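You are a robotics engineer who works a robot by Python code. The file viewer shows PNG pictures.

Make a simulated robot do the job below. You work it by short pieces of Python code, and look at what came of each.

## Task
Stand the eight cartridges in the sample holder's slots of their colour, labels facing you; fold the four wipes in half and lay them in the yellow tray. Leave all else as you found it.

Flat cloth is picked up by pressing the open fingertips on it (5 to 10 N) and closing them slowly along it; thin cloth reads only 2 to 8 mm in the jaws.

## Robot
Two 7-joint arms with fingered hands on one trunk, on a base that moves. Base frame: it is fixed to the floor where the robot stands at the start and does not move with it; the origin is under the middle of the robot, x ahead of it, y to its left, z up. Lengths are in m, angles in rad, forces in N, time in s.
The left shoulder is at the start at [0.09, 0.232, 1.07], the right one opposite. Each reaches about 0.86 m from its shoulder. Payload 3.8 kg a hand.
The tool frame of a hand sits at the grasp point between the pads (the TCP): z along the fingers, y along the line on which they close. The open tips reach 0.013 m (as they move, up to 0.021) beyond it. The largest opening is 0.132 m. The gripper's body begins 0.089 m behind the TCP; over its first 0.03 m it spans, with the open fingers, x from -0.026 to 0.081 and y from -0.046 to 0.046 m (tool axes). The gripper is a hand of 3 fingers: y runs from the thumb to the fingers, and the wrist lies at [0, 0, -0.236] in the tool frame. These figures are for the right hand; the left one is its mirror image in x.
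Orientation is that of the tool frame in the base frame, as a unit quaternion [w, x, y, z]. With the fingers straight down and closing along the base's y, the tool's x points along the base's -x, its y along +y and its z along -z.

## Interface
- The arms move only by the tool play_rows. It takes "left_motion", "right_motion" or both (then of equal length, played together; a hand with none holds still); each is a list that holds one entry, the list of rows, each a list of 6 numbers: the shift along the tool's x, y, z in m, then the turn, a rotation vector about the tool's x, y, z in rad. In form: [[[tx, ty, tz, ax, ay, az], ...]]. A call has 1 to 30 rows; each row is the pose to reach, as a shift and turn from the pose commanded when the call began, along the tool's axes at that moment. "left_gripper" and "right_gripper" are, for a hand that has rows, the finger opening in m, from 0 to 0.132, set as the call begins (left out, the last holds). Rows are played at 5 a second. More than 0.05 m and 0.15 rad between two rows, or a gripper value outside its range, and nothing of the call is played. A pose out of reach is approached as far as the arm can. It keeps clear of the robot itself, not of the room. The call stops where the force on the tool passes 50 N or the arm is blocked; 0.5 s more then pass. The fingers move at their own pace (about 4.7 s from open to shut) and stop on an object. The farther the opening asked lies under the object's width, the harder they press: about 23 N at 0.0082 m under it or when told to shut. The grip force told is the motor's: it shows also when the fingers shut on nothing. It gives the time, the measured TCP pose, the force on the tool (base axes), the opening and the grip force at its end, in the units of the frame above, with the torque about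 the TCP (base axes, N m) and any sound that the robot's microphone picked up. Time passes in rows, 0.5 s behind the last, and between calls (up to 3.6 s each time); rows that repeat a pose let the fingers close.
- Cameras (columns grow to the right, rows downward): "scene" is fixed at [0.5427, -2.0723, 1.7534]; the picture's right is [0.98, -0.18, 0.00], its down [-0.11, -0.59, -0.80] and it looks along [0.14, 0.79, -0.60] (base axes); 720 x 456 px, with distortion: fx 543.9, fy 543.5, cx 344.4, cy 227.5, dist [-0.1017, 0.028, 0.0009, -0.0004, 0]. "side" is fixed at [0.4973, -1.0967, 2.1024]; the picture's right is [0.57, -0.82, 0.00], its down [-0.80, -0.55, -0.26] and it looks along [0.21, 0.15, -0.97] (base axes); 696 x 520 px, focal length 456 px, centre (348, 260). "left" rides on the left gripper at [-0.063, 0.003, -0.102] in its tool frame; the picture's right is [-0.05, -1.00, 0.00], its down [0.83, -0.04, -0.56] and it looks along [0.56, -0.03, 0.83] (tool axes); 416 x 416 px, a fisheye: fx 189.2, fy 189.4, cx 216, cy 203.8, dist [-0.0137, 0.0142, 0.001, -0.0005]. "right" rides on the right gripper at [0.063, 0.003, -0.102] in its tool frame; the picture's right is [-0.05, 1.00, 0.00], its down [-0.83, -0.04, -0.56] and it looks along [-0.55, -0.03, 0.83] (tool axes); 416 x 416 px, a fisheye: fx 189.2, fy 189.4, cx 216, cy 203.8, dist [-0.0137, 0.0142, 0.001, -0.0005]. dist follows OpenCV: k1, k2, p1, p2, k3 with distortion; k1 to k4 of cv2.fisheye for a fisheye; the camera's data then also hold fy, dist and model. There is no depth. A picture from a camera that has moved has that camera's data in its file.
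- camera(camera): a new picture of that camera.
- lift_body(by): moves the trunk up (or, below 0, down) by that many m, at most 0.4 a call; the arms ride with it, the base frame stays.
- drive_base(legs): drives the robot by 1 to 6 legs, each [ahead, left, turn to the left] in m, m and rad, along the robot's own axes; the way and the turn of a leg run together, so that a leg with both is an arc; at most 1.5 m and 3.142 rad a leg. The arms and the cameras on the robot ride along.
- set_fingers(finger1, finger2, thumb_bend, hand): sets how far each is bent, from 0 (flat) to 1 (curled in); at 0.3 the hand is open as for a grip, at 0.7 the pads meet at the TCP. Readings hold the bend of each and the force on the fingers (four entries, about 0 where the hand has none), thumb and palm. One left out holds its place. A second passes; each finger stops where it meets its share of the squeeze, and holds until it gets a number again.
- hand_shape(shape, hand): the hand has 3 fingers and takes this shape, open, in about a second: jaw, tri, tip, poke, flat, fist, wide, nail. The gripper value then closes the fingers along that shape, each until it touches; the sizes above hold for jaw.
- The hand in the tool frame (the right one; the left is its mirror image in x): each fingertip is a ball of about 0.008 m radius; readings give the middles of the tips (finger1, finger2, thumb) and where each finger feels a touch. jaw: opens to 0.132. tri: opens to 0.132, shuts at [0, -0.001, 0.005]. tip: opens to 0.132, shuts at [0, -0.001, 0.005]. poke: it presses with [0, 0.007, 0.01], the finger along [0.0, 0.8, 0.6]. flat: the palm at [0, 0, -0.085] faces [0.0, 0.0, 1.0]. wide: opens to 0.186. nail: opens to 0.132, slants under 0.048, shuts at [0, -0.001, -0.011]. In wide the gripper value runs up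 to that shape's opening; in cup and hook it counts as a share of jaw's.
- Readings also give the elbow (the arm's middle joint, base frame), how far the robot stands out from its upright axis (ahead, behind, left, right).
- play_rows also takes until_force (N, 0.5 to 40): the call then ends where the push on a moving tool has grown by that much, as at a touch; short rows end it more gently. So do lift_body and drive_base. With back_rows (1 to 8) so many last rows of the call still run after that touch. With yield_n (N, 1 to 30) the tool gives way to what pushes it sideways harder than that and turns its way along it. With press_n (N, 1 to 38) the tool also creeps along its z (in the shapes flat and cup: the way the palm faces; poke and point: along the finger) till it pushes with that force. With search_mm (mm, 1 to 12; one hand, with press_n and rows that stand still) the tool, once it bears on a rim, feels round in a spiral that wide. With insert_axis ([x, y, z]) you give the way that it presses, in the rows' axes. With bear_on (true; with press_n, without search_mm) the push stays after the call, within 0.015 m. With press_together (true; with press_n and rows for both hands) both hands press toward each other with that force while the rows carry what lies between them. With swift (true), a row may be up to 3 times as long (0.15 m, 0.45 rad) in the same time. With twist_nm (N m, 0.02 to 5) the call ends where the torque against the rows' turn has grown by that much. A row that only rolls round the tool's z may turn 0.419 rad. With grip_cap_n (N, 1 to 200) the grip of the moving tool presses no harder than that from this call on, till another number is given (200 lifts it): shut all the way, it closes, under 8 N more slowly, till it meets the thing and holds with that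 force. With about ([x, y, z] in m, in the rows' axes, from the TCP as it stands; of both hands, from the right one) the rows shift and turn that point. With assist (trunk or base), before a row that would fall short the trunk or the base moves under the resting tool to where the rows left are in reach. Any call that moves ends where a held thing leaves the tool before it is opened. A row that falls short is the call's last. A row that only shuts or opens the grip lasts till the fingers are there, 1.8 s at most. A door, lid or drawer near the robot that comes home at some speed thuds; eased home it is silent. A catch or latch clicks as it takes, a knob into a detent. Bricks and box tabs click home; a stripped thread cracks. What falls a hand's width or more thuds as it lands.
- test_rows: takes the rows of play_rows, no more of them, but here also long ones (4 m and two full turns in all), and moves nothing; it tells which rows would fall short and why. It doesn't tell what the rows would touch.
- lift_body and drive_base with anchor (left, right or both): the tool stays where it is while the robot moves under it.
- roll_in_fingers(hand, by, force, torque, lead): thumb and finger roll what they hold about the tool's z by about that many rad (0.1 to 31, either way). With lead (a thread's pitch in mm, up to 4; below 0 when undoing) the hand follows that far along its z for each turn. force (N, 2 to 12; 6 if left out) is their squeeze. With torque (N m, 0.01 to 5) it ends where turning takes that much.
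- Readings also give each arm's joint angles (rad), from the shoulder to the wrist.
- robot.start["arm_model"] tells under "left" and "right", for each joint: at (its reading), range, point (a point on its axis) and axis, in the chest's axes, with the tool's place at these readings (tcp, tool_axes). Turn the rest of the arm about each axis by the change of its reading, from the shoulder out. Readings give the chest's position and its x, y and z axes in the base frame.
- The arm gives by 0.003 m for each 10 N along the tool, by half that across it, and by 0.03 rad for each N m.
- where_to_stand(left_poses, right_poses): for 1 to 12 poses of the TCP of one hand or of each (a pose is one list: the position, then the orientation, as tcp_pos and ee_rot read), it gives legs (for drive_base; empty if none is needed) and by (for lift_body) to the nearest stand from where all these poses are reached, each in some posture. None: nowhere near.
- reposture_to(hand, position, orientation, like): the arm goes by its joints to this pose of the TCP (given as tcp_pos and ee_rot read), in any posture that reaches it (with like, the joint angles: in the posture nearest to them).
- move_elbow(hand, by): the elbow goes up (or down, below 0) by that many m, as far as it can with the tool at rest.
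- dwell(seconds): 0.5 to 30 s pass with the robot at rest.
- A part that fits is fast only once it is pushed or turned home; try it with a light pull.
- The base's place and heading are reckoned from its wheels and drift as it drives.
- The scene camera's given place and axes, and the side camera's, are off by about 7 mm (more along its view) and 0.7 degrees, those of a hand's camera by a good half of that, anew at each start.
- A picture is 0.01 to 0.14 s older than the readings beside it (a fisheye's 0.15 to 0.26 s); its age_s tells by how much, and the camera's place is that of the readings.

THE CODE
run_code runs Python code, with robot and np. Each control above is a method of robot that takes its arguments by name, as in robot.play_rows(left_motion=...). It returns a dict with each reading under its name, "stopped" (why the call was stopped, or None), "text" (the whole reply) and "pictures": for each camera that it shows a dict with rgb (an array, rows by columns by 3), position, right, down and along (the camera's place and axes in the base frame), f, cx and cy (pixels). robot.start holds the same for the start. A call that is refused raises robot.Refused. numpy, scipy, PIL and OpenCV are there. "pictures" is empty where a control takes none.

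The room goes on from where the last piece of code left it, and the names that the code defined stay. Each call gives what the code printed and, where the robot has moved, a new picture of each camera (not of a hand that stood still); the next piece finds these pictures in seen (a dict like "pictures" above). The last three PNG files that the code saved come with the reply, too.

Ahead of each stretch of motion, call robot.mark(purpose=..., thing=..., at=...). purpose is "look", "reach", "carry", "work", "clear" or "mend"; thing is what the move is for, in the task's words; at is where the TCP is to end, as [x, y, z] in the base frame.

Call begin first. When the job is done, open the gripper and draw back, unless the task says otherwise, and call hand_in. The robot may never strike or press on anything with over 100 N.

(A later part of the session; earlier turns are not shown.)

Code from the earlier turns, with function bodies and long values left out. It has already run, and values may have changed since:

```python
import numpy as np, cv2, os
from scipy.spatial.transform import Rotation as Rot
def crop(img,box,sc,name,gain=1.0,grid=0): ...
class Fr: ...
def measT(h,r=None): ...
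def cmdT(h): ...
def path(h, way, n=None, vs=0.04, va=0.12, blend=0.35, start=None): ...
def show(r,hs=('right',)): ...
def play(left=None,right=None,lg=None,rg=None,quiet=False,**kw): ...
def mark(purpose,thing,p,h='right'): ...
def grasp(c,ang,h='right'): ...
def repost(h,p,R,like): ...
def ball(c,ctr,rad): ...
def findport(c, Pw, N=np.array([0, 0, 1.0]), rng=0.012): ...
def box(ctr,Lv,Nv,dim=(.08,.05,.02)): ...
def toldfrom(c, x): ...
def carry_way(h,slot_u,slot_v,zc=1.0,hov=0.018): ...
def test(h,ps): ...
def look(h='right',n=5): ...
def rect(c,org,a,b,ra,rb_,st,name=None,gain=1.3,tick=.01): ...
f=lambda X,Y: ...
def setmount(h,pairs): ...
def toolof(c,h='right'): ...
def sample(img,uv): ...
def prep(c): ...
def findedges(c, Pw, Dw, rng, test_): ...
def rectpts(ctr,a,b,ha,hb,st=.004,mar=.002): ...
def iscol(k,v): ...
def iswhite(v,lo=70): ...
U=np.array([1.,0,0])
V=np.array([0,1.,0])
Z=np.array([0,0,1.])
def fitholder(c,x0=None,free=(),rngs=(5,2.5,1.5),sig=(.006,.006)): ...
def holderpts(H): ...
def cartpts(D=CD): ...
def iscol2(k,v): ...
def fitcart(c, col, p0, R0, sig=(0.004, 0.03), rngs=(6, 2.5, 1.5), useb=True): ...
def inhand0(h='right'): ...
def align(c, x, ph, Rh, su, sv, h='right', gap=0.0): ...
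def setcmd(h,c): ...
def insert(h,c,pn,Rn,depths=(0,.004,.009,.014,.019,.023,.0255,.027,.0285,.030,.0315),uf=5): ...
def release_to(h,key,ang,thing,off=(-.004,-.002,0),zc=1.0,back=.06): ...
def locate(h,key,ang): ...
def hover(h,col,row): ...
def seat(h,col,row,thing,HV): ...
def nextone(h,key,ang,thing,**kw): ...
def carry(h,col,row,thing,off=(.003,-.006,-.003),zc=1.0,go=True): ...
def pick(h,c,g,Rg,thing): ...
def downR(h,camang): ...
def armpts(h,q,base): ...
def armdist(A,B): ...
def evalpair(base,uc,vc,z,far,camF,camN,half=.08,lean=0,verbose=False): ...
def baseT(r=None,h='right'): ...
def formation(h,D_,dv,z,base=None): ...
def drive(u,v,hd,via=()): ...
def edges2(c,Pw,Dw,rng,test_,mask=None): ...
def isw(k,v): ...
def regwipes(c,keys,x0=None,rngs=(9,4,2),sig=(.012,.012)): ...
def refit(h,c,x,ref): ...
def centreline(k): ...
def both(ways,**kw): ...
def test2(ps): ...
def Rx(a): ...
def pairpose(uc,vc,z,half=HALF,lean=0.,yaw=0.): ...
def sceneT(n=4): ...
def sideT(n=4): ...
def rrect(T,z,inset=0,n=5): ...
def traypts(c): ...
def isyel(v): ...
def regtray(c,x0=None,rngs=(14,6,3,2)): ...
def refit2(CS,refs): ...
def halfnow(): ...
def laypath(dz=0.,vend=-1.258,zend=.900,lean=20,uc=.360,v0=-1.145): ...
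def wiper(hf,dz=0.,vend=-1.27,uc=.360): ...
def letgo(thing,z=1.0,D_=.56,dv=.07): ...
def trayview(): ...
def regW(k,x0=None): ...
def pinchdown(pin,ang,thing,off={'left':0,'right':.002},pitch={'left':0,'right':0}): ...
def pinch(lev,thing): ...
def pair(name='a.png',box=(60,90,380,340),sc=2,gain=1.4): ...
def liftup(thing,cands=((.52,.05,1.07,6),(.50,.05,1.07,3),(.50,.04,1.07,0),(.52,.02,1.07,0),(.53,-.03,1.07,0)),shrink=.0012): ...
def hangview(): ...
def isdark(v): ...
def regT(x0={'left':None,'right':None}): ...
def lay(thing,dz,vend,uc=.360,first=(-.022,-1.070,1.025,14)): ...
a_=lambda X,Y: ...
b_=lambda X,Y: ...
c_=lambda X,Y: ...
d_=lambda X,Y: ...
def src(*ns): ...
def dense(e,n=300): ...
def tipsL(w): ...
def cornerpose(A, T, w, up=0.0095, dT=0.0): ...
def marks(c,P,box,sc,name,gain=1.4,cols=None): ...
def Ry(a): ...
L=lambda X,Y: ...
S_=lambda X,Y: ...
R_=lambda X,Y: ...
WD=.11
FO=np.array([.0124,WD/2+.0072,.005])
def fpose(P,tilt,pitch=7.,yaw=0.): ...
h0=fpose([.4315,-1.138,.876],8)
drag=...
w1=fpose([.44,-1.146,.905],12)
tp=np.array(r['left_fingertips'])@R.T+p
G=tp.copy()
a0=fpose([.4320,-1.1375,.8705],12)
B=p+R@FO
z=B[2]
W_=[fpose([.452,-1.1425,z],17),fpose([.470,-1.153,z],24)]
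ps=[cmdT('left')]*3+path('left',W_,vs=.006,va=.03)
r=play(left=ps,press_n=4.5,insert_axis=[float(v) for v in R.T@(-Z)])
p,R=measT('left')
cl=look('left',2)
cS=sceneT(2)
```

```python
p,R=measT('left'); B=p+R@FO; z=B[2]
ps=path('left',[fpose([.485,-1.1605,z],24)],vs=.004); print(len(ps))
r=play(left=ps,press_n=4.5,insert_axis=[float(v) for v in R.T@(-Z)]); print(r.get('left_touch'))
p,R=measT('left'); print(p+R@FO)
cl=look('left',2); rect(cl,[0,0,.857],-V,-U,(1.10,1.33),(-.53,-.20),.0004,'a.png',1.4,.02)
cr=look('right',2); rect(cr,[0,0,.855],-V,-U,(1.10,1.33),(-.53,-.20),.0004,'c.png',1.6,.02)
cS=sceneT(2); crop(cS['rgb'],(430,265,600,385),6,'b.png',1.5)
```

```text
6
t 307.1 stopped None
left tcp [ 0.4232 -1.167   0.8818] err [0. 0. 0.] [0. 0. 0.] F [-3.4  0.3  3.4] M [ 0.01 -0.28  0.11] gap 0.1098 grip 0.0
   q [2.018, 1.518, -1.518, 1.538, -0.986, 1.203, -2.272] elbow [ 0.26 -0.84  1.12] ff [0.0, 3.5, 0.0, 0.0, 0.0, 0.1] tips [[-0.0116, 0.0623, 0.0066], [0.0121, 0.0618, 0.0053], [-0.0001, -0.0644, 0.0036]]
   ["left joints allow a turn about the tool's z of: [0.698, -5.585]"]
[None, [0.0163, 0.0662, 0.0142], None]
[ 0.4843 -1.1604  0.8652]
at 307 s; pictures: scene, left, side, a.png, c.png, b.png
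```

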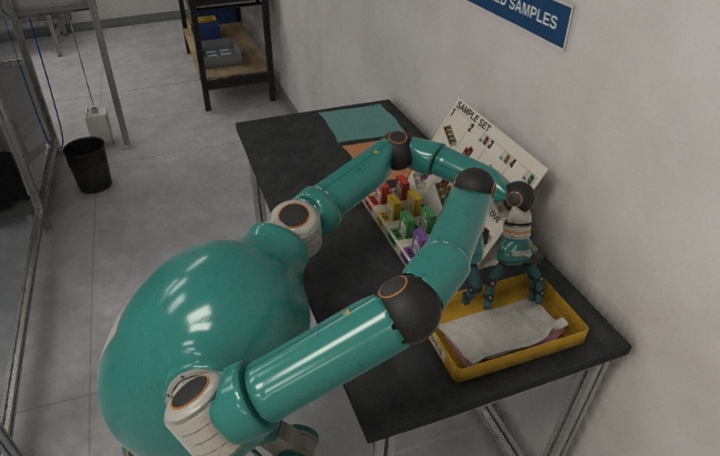

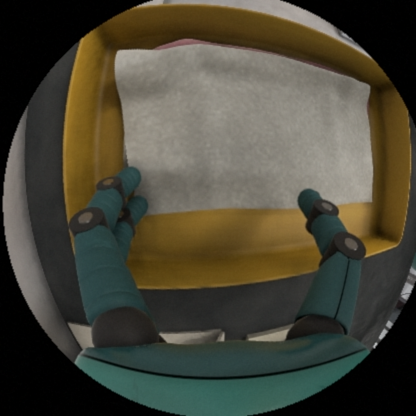

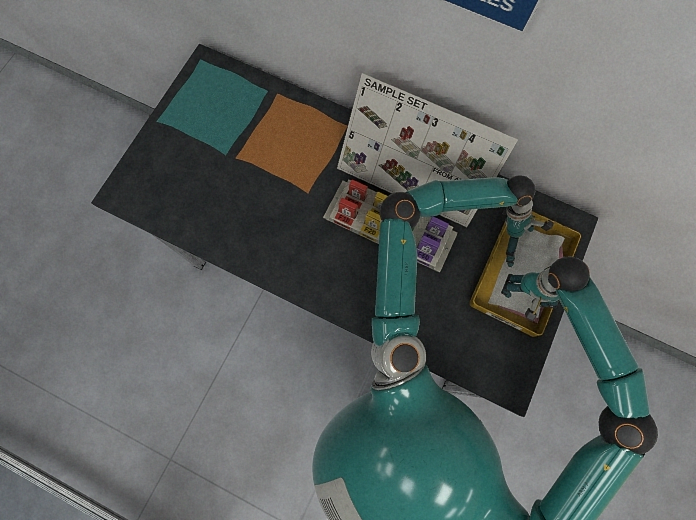

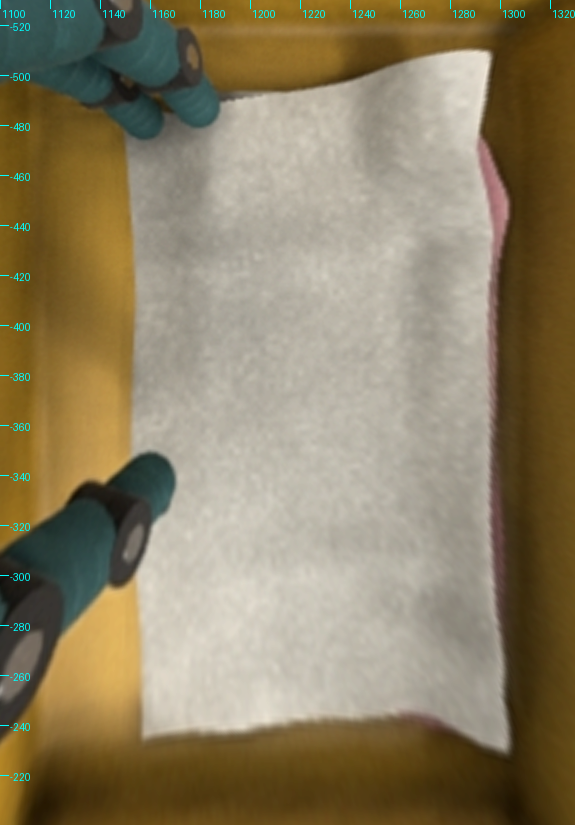

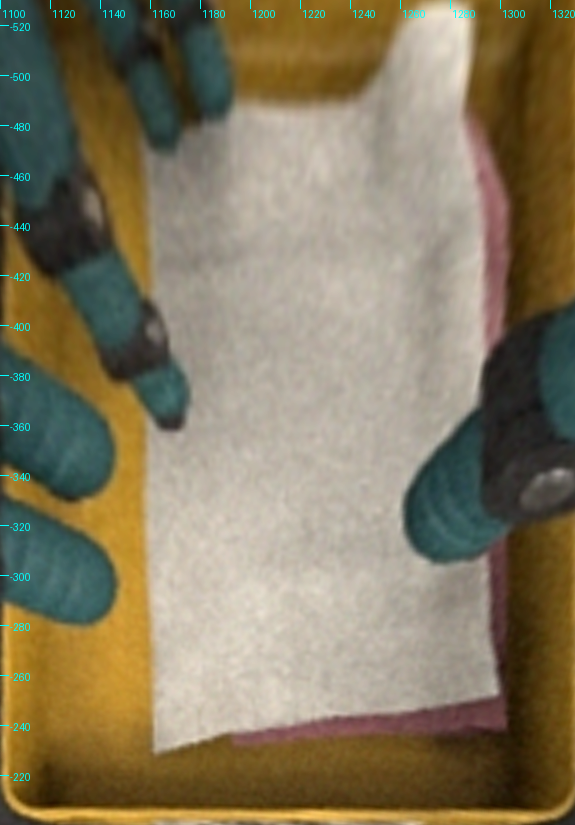

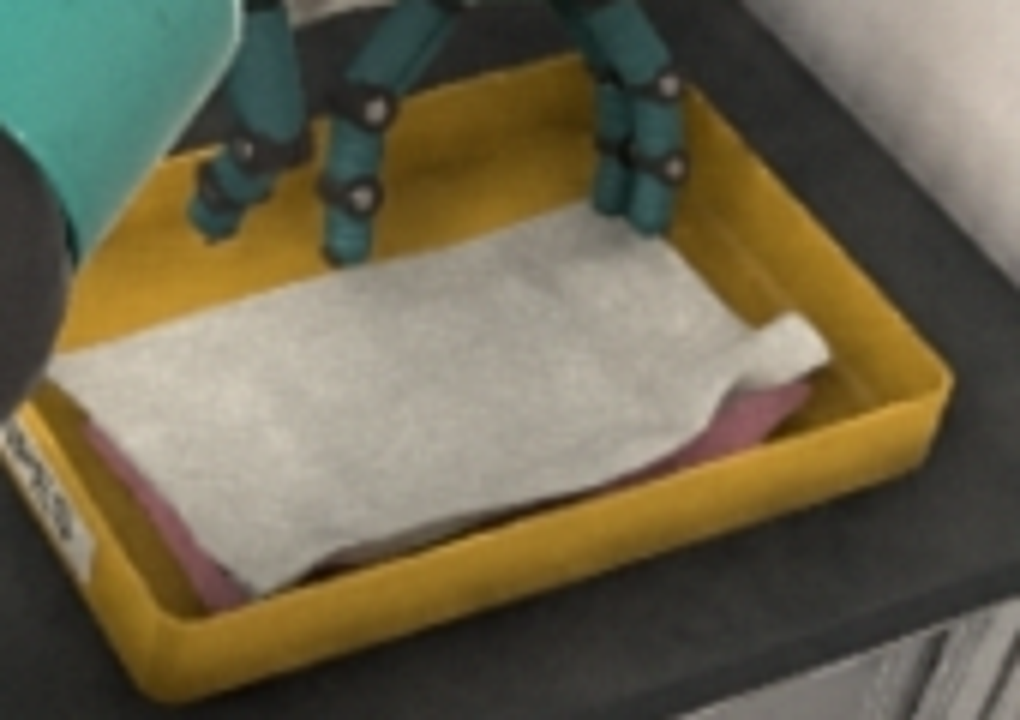

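```python
p,R=measT('left'); B=p+R@FO; z=B[2]
ps=path('left',[fpose([.4905,-1.170,z],24)],vs=.004); print(len(ps))
r=play(left=ps,press_n=4,insert_axis=[float(v) for v in R.T@(-Z)]); print(r.get('left_touch'))
p,R=measT('left'); print(p+R@FO)
cl=look('left',2); rect(cl,[0,0,.857],-V,-U,(1.10,1.33),(-.53,-.20),.0004,'a.png',1.4,.02)
cr=look('right',2); rect(cr,[0,0,.855],-V,-U,(1.10,1.33),(-.53,-.20),.0004,'c.png',1.6,.02)
cS=sceneT(2); crop(cS['rgb'],(430,265,600,385),6,'b.png',1.5)
```

```text
5
t 308.7 stopped None
left tcp [ 0.4304 -1.1746  0.8804] err [0. 0. 0.] [0. 0. 0.] F [-1.2  1.9  3.8] M [ 0.1  -0.36  0.2 ] gap 0.1111 grip 0.1
   q [2.018, 1.484, -1.515, 1.494, -0.995, 1.213, -2.281] elbow [ 0.27 -0.85  1.12] ff [0.1, 4.0, 0.0, 0.0, 0.0, 0.0] tips [[-0.0116, 0.0623, 0.0066], [0.0127, 0.0644, 0.0058], [-0.0001, -0.0644, 0.0036]]
   ["left joints allow a turn about the tool's z of: [0.698, -5.585]"]
[None, [0.0158, 0.0695, 0.0124], None]
[ 0.4916 -1.1682  0.8642]
at 309 s; pictures: scene, left, side, a.png, c.png, b.png
```

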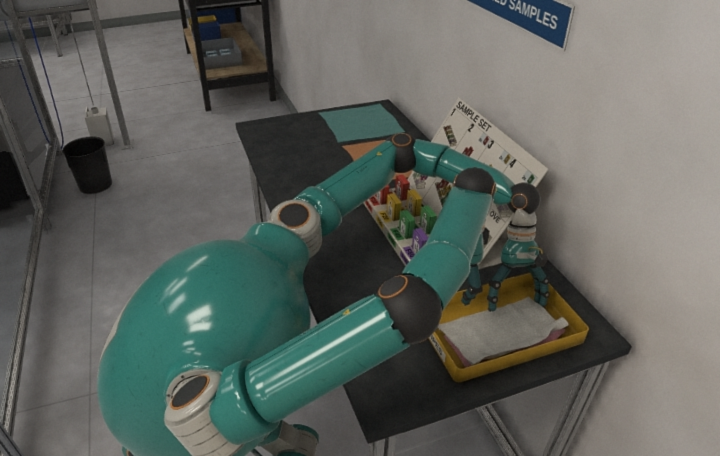

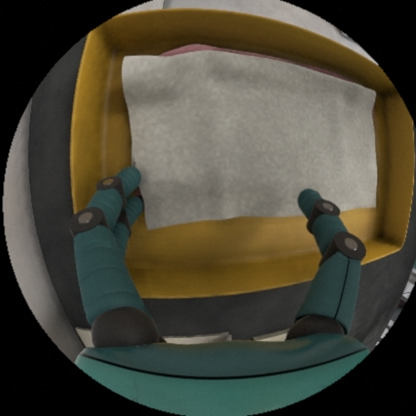

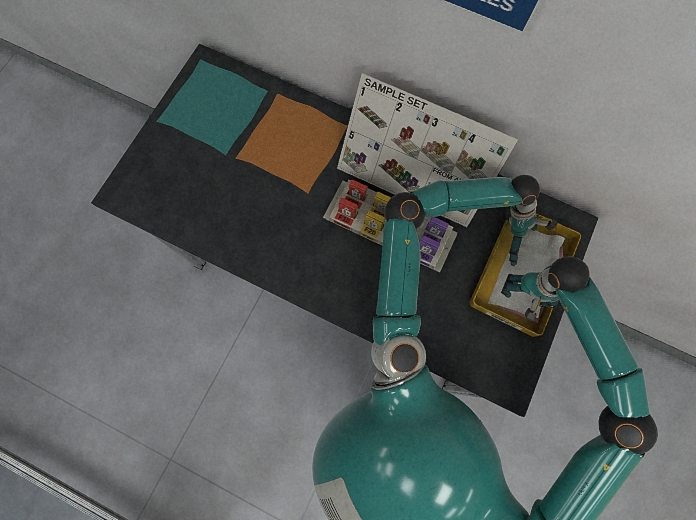

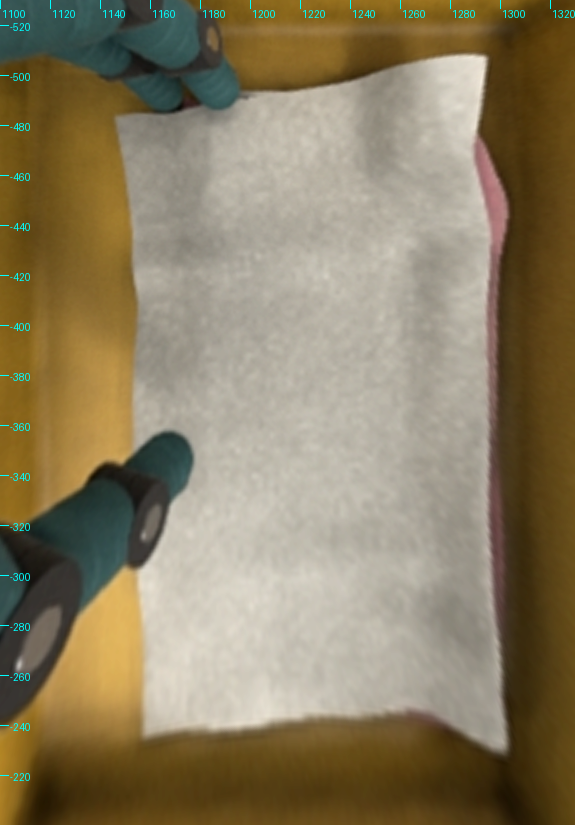

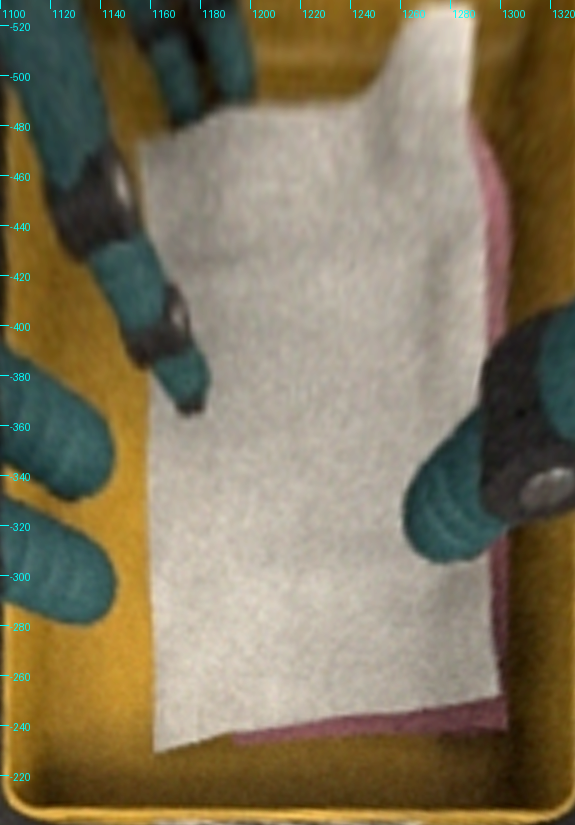

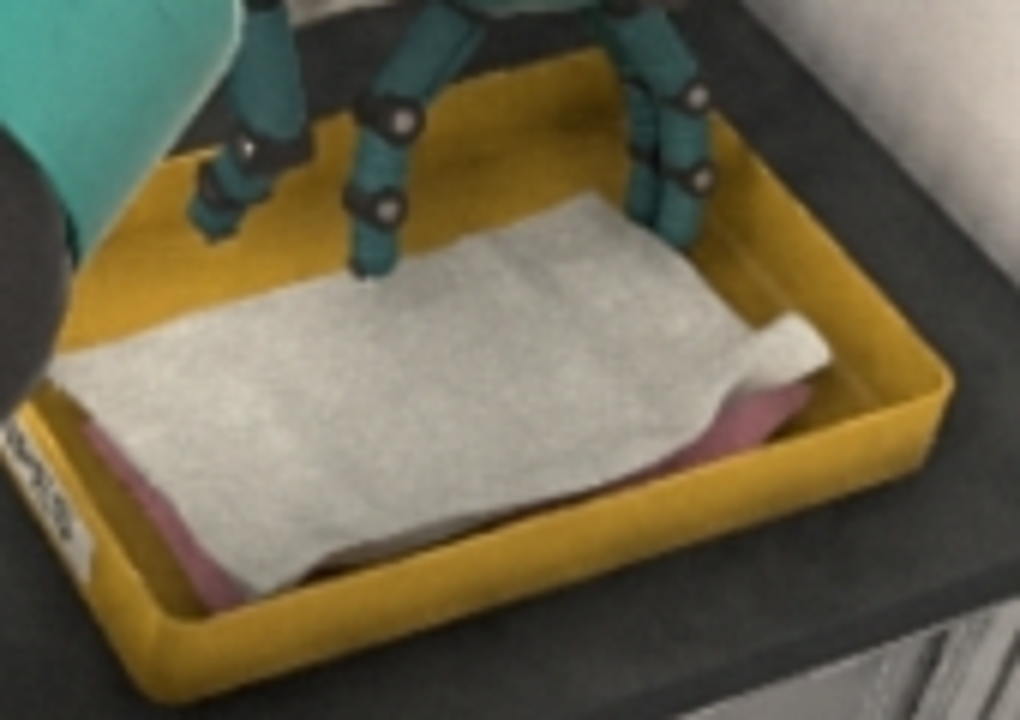

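```python
p,R=cmdT('left'); fp=formation('left',.56,.07,1.004,baseT())
ps=path('left',[(p+[0,0,.035],R),(p+[-.012,-.012,.085],Rot.from_rotvec(Rot.from_matrix(fp[1]@R.T).as_rotvec()*.3).as_matrix()@R),fp],vs=.03,va=.13)
ps=path('left',[(p+[0,0,.04],R),fp],vs=.025,va=.135,blend=.6)
t=test('left',ps); print(len(ps))
if 'every row' in t['text']:
    mark('clear','white wipe',fp[0],'left'); r=play(left=ps,lg=.05)
    trayview()
    cS=sceneT(2); crop(cS['rgb'],(430,265,600,385),6,'b.png',1.5)
```

```text
every row is in reach
left fingertips at the last pose, as now bent (base frame): [[1.049, -1.255, 0.999], [1.025, -1.256, 1.0], [1.053, -1.381, 1.001]]
16
t 312.3 stopped None
left tcp [ 0.4133 -1.2045  1.0025] err [ 0.001  -0.0019 -0.0015] [-0.001  0.01  -0.005] F [-0.3 -0.4 -0.4] M [ 0.04 -0.06  0.01] gap 0.0504 grip 0.2
   q [2.459, 1.201, -1.695, 1.318, -1.141, 1.676, -0.442] elbow [ 0.27 -0.95  1.2 ] ff [0.1, 0.0, 0.0, 0.1, 0.1, 0.0] tips [[-0.0123, 0.0335, 0.0048], [0.0117, 0.0331, 0.0048], [-0.0002, -0.0339, 0.0037]]
   ["left joints allow a turn about the tool's z of: [2.618, -3.665]"]
at 312 s; pictures: scene, left, side, c.png, b.png
```

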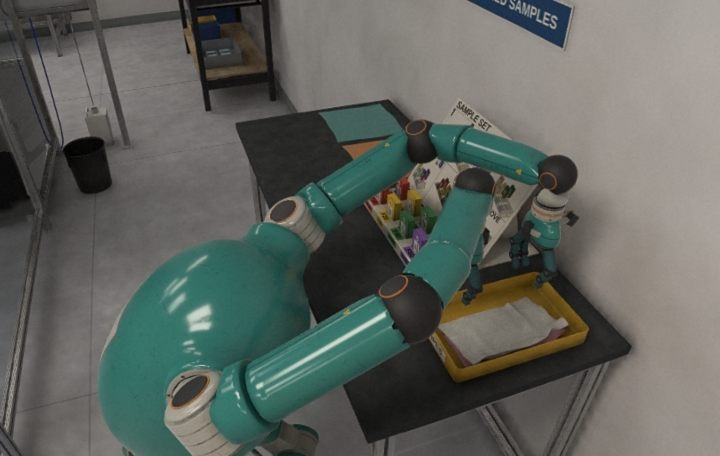

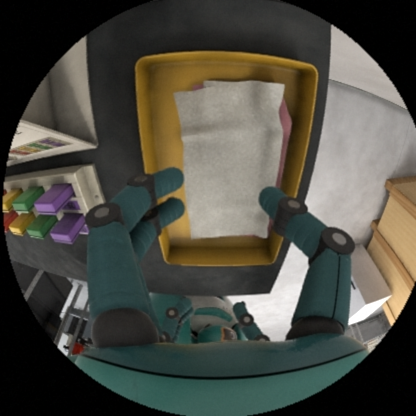

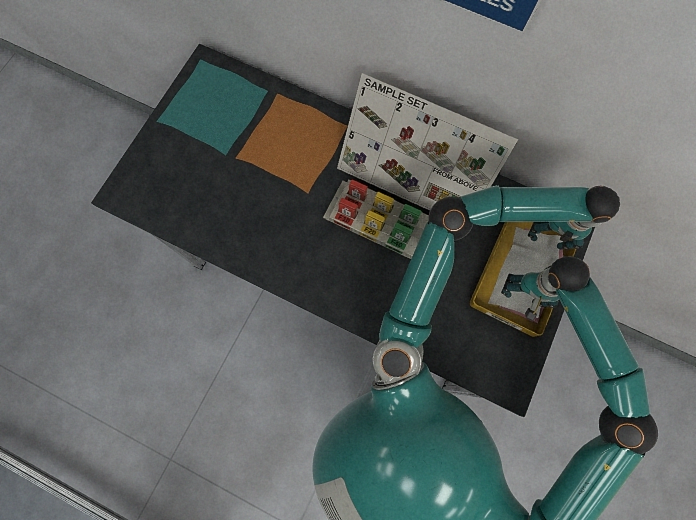

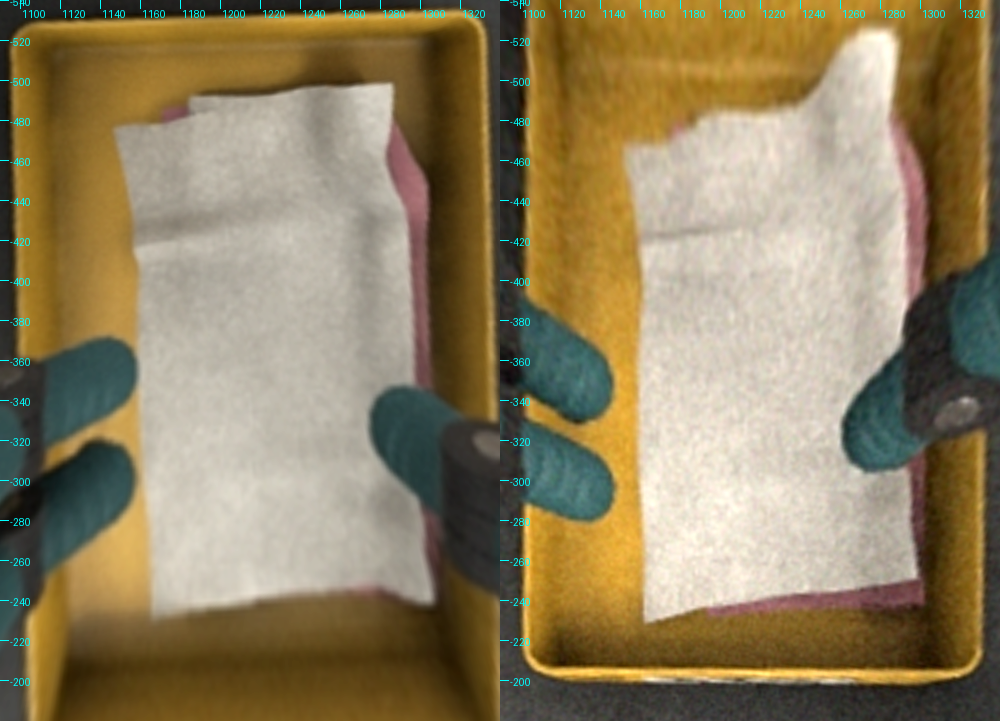

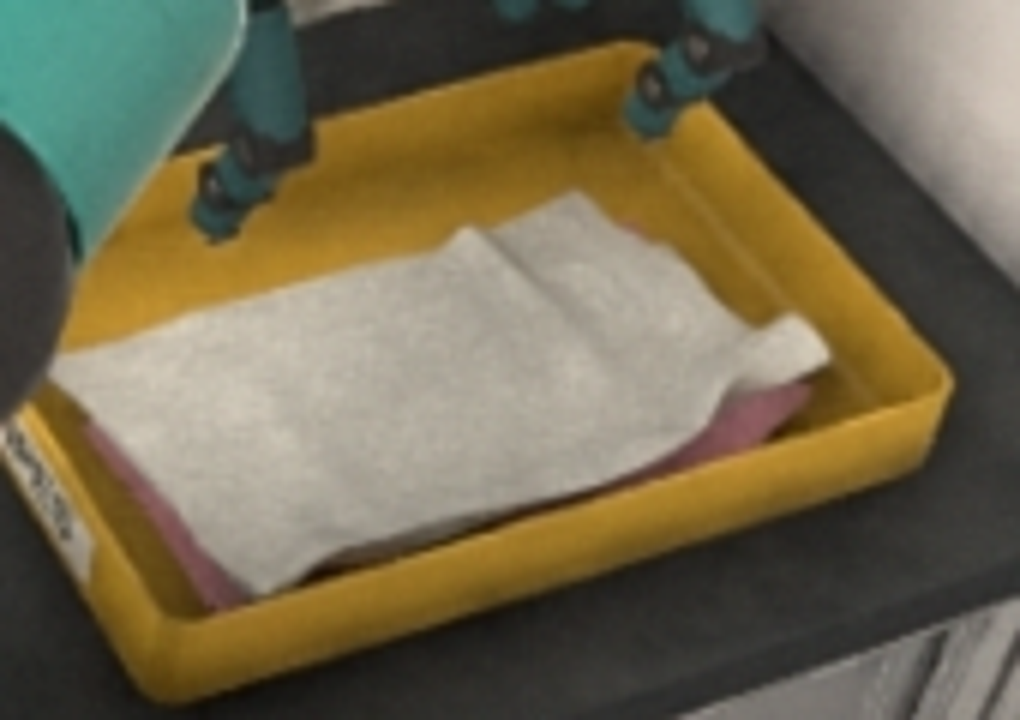

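```python
cl=look('left',4); cS=sceneT(4); cr=look('right',4)
crop(cl['rgb'],(165,65,305,165),7,'a.png',1.5,grid=10)
crop(cS['rgb'],(505,285,585,355),12,'b.png',1.5,grid=10)
crop(cr['rgb'],(155,215,265,290),9,'c.png',1.5,grid=10)
```

```text
at 312 s; pictures: a.png, b.png, c.png
```

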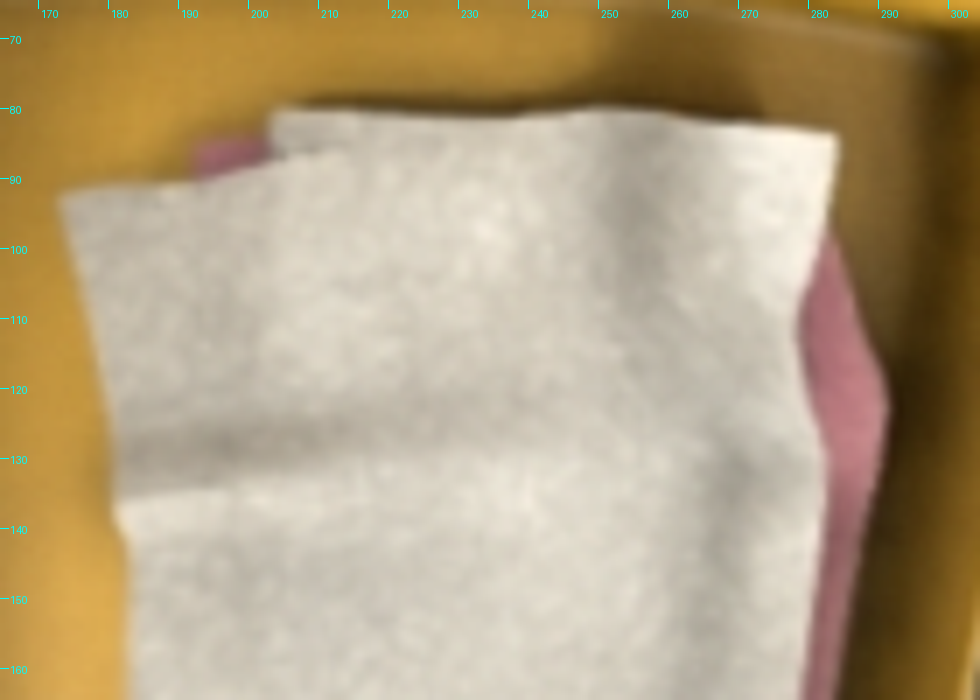

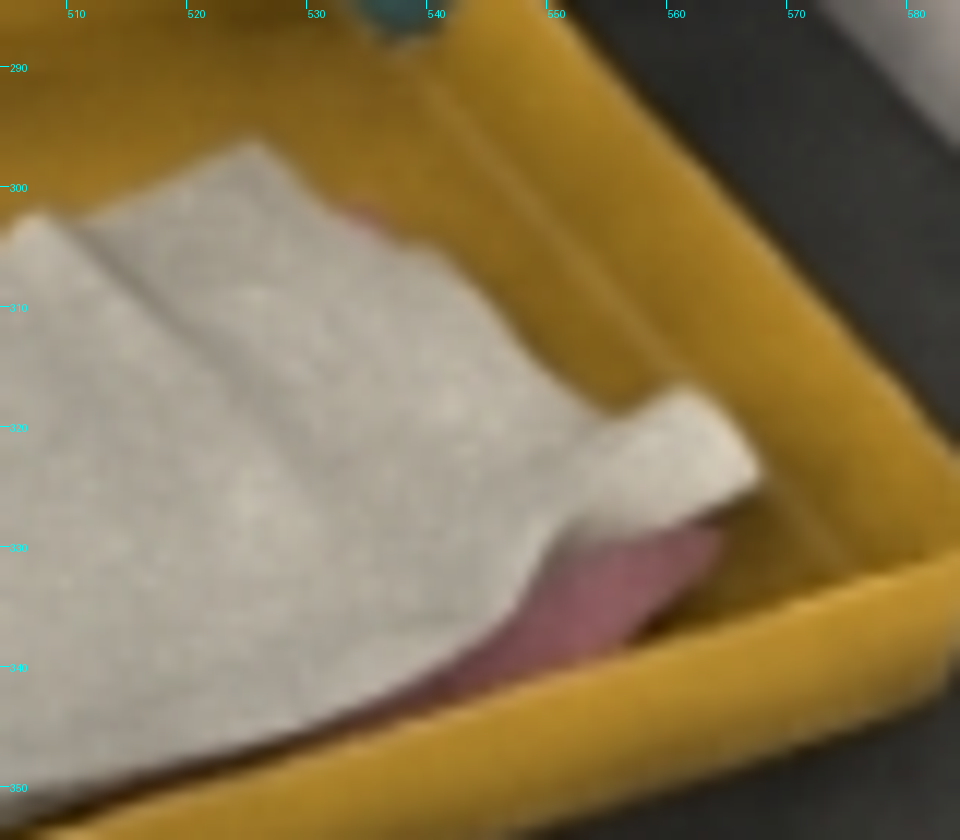

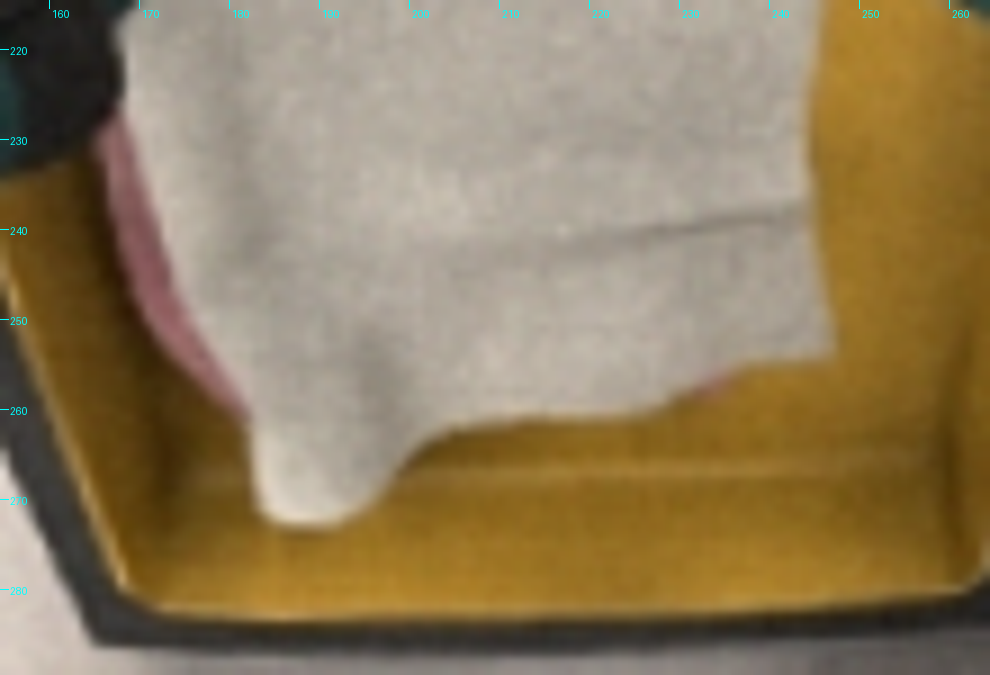

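```python
FM=np.array([0,.0333,.005])
def spose(u,v,z,lean=-25):
    R=Rx(np.radians(lean))@downR('left',0); return np.array([u,v,z])-R@FM,R
SW=[spose(.477,-1.218,.915),spose(.477,-1.228,.884),spose(.477,-1.260,.884),spose(.477,-1.292,.883)]
for q in SW: print(q[0],'thumb',q[0]+q[1]@[0,-.034,.004],'wrist',q[0]+q[1]@[0,0,-.236])
ps1=path('left',SW[:2],vs=.022,va=.1); ps2=path('left',SW[2:],vs=.008,start=SW[1])
print(len(ps1),len(ps2)); t=test('left',ps1+ps2+[spose(.477,-1.292,.866)])
```

```text
[ 0.477  -1.2461  0.9336] thumb [ 0.477  -1.2786  0.9443] wrist [ 0.477  -1.1463  1.1475]
[ 0.477  -1.2561  0.9026] thumb [ 0.477  -1.2886  0.9133] wrist [ 0.477  -1.1563  1.1165]
[ 0.477  -1.2881  0.9026] thumb [ 0.477  -1.3206  0.9133] wrist [ 0.477  -1.1883  1.1165]
[ 0.477  -1.3201  0.9016] thumb [ 0.477  -1.3526  0.9123] wrist [ 0.477  -1.2203  1.1155]
8 10
every row is in reach
left fingertips at the last pose, as now bent (base frame): [[1.13, -1.398, 0.867], [1.107, -1.401, 0.867], [1.126, -1.459, 0.896]]
at 312 s; pictures: scene, side
```

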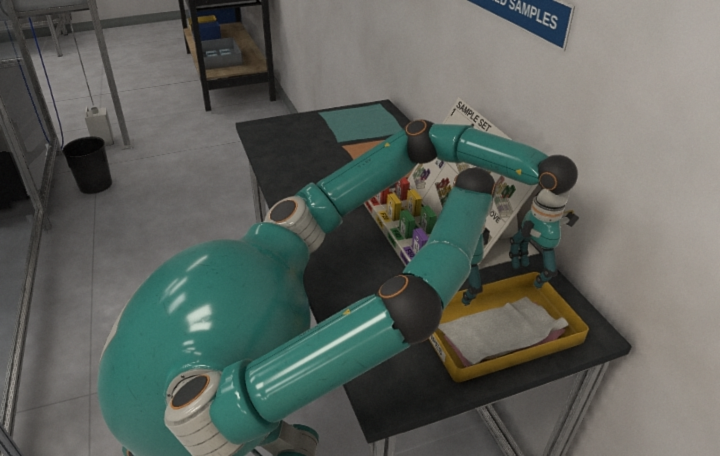

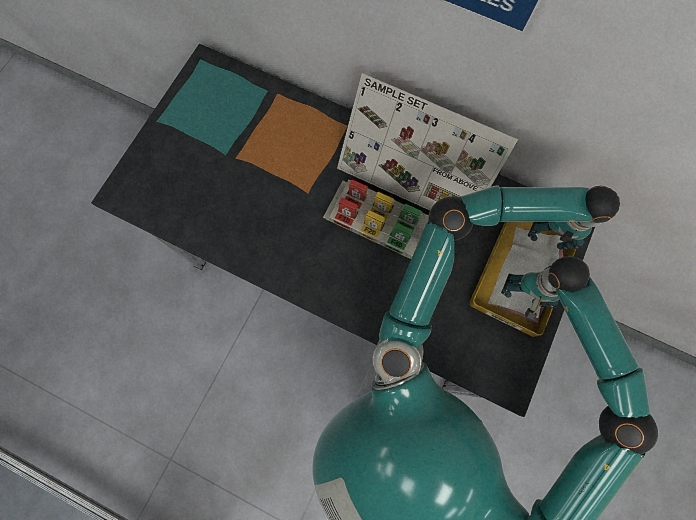

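```python
mark('mend','white wipe',SW[-1][0],'left')
r=play(left=ps1)
cl=look('left',3); crop(cl['rgb'],(70,110,310,260),4,'a.png',1.6,grid=10)
rect(cl,[.494,0,0],-V,-Z,(1.12,1.33),(-.92,-.83),.00022,'b.png',1.6,.01)
p,R=measT('left'); print(p+R@FM)
```

```text
t 314.2 stopped None
left tcp [ 0.4768 -1.2587  0.9004] err [-0.0002 -0.0027 -0.0022] [-0.001  0.01  -0.002] F [-0.2 -0.2  0. ] M [ 0.02 -0.02  0.03] gap 0.0506 grip 0.0
   q [2.147, 1.243, -1.614, 1.248, -1.016, 1.154, -0.672] elbow [ 0.29 -0.93  1.13] ff [0.1, 0.1, 0.0, 0.1, 0.0, 0.0] tips [[-0.0123, 0.0335, 0.0048], [0.0117, 0.0331, 0.0048], [-0.0002, -0.0339, 0.0037]]
   ["left joints allow a turn about the tool's z of: [2.269, -4.014]"]
[ 0.4766 -1.2307  0.8818]
at 314 s; pictures: scene, left, side, a.png, b.png
```

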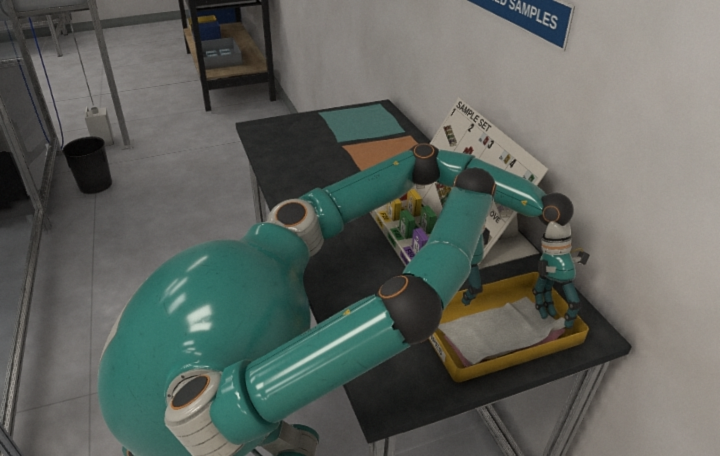

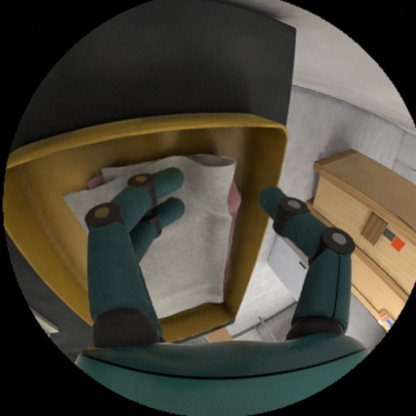

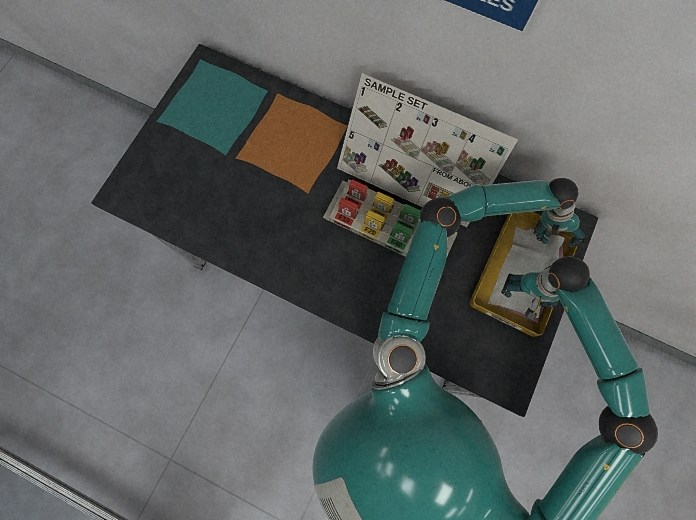

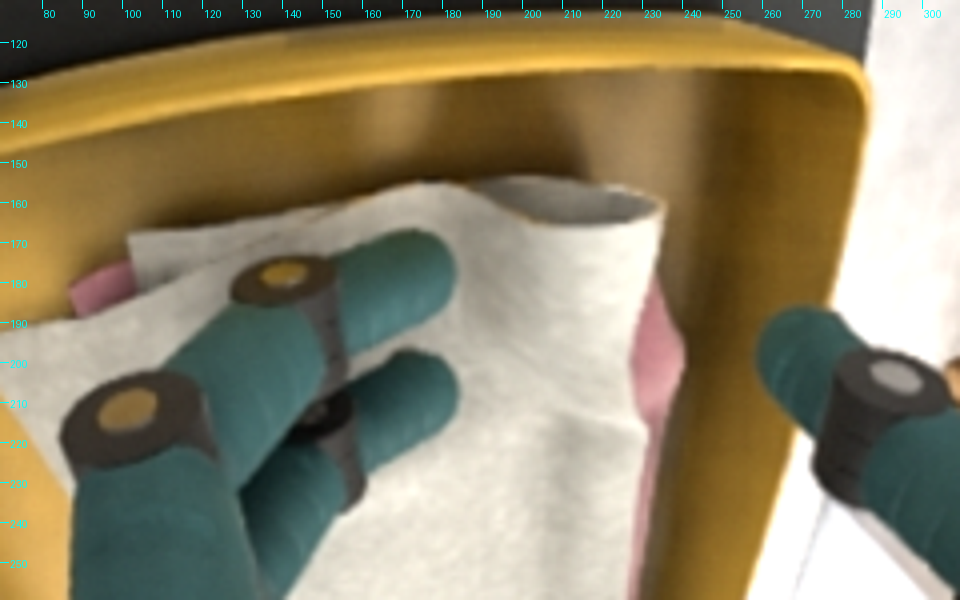

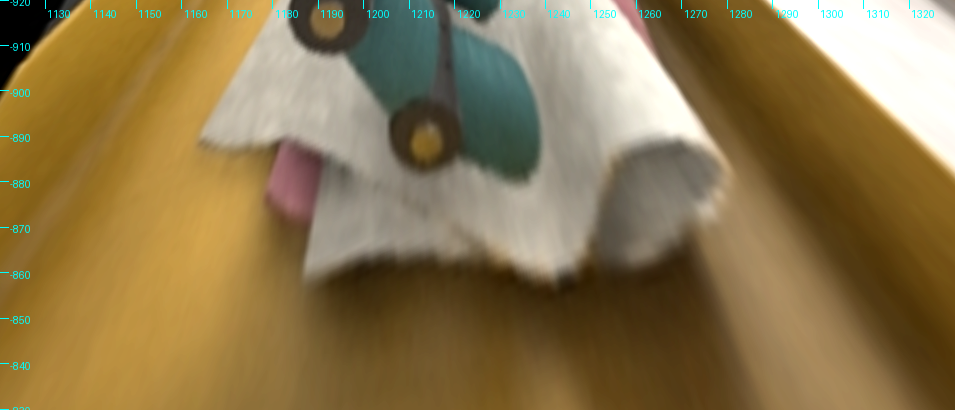

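```python
ps=path('left',[spose(.478,-1.240,.879),spose(.478,-1.268,.879)],vs=.007)
r=play(left=ps)
def prof():
    cl=look('left',2); crop(cl['rgb'],(50,110,290,260),4,'a.png',1.6,grid=10)
    rect(cl,[.494,0,0],-V,-Z,(1.12,1.33),(-.92,-.83),.00022,'b.png',1.6,.01)
    cr=look('right',2); rect(cr,[0,0,.855],-V,-U,(1.10,1.33),(-.53,-.20),.0004,'c.png',1.6,.02)
    p,R=measT('left'); print(p+R@FM)
prof()
```

```text
t 316.1 stopped None
left tcp [ 0.4773 -1.2987  0.8951] err [-0.0007 -0.0027 -0.0025] [-0.001  0.01  -0.002] F [-0.4  0.1 -0.5] M [-0.02 -0.06  0.04] gap 0.0506 grip 0.0
   q [2.143, 1.127, -1.604, 1.15, -1.026, 1.15, -0.651] elbow [ 0.29 -0.97  1.12] ff [0.0, 0.0, 0.0, 0.1, 0.0, 0.1] tips [[-0.0123, 0.0335, 0.0048], [0.0117, 0.0331, 0.0048], [-0.0002, -0.0339, 0.0037]]
   ["left joints allow a turn about the tool's z of: [2.443, -4.014]"]
[ 0.4772 -1.2707  0.8765]
at 316 s; pictures: scene, left, side, a.png, b.png, c.png
```

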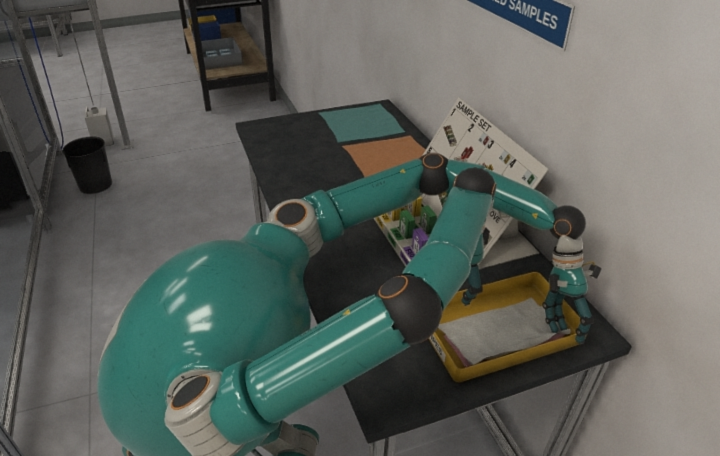

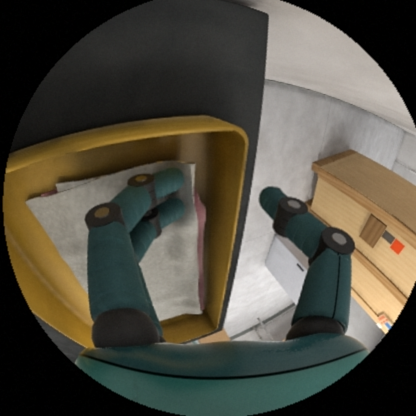

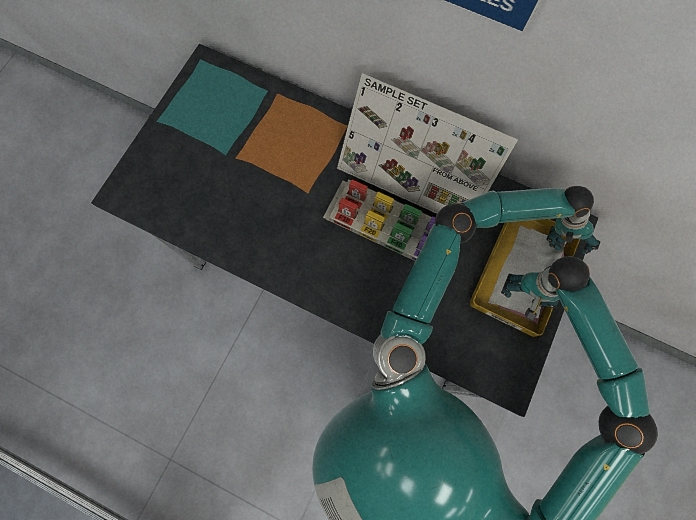

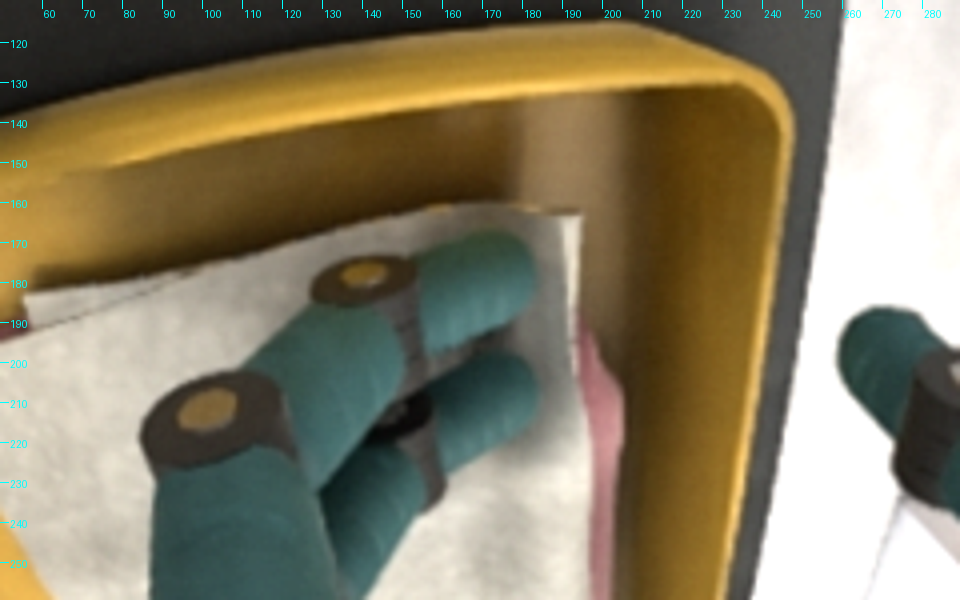

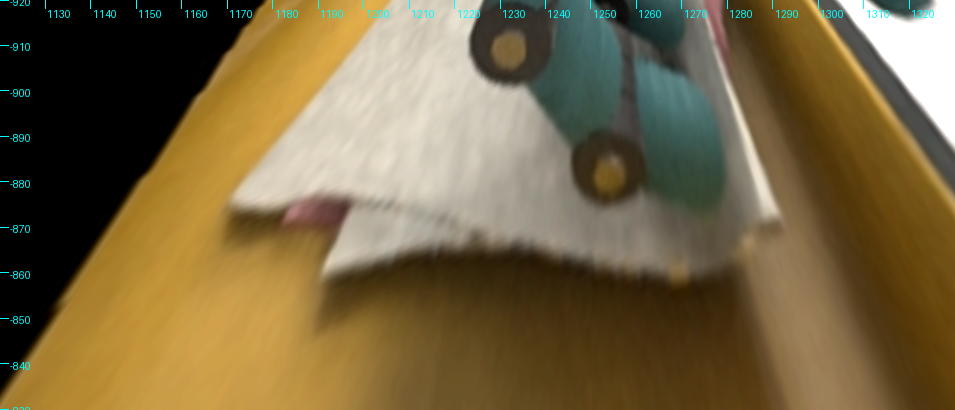

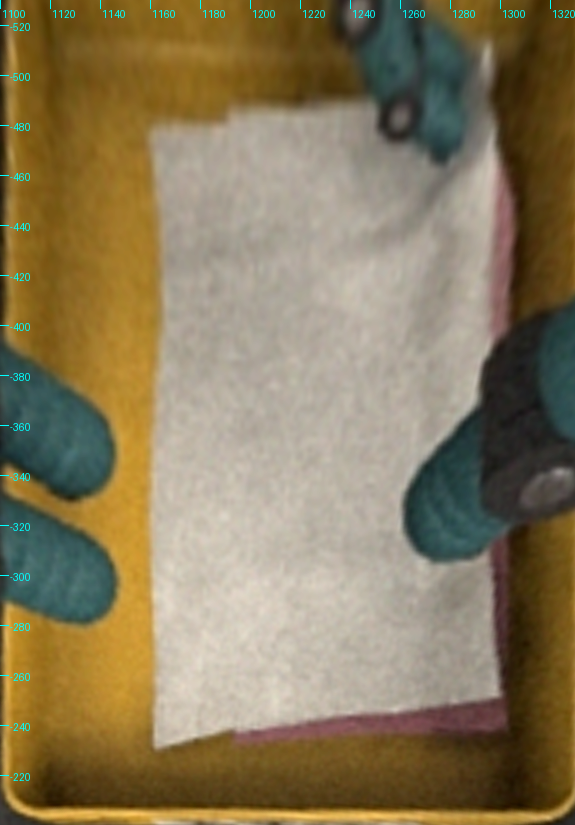

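```python
ps=path('left',[spose(.478,-1.286,.8765)],vs=.007)
r=play(left=ps,quiet=True); print(r['left_wrist_force'])
p,R=cmdT('left')
r=play(left=[(p,R)]*5,press_n=4,insert_axis=[float(v) for v in R.T@(-Z)])
prof()
```

```text
[-0.4, 0.0, 0.0]
t 319.2 stopped None
left tcp [ 0.4774 -1.3165  0.8875] err [0. 0. 0.] [0. 0. 0.] F [-0.7 -0.4  0.5] M [-0.01 -0.06  0.05] gap 0.0499 grip 0.1
   q [2.135, 1.073, -1.599, 1.103, -1.03, 1.143, -0.646] elbow [ 0.29 -0.98  1.12] ff [0.0, 0.1, 0.0, 0.1, 0.1, 0.1] tips [[-0.0122, 0.0333, 0.0057], [0.0117, 0.0331, 0.0048], [-0.0002, -0.0339, 0.0037]]
   ["left joints allow a turn about the tool's z of: [2.443, -4.014]"]
[ 0.4773 -1.2884  0.8689]
at 319 s; pictures: scene, left, side, a.png, b.png, c.png
```

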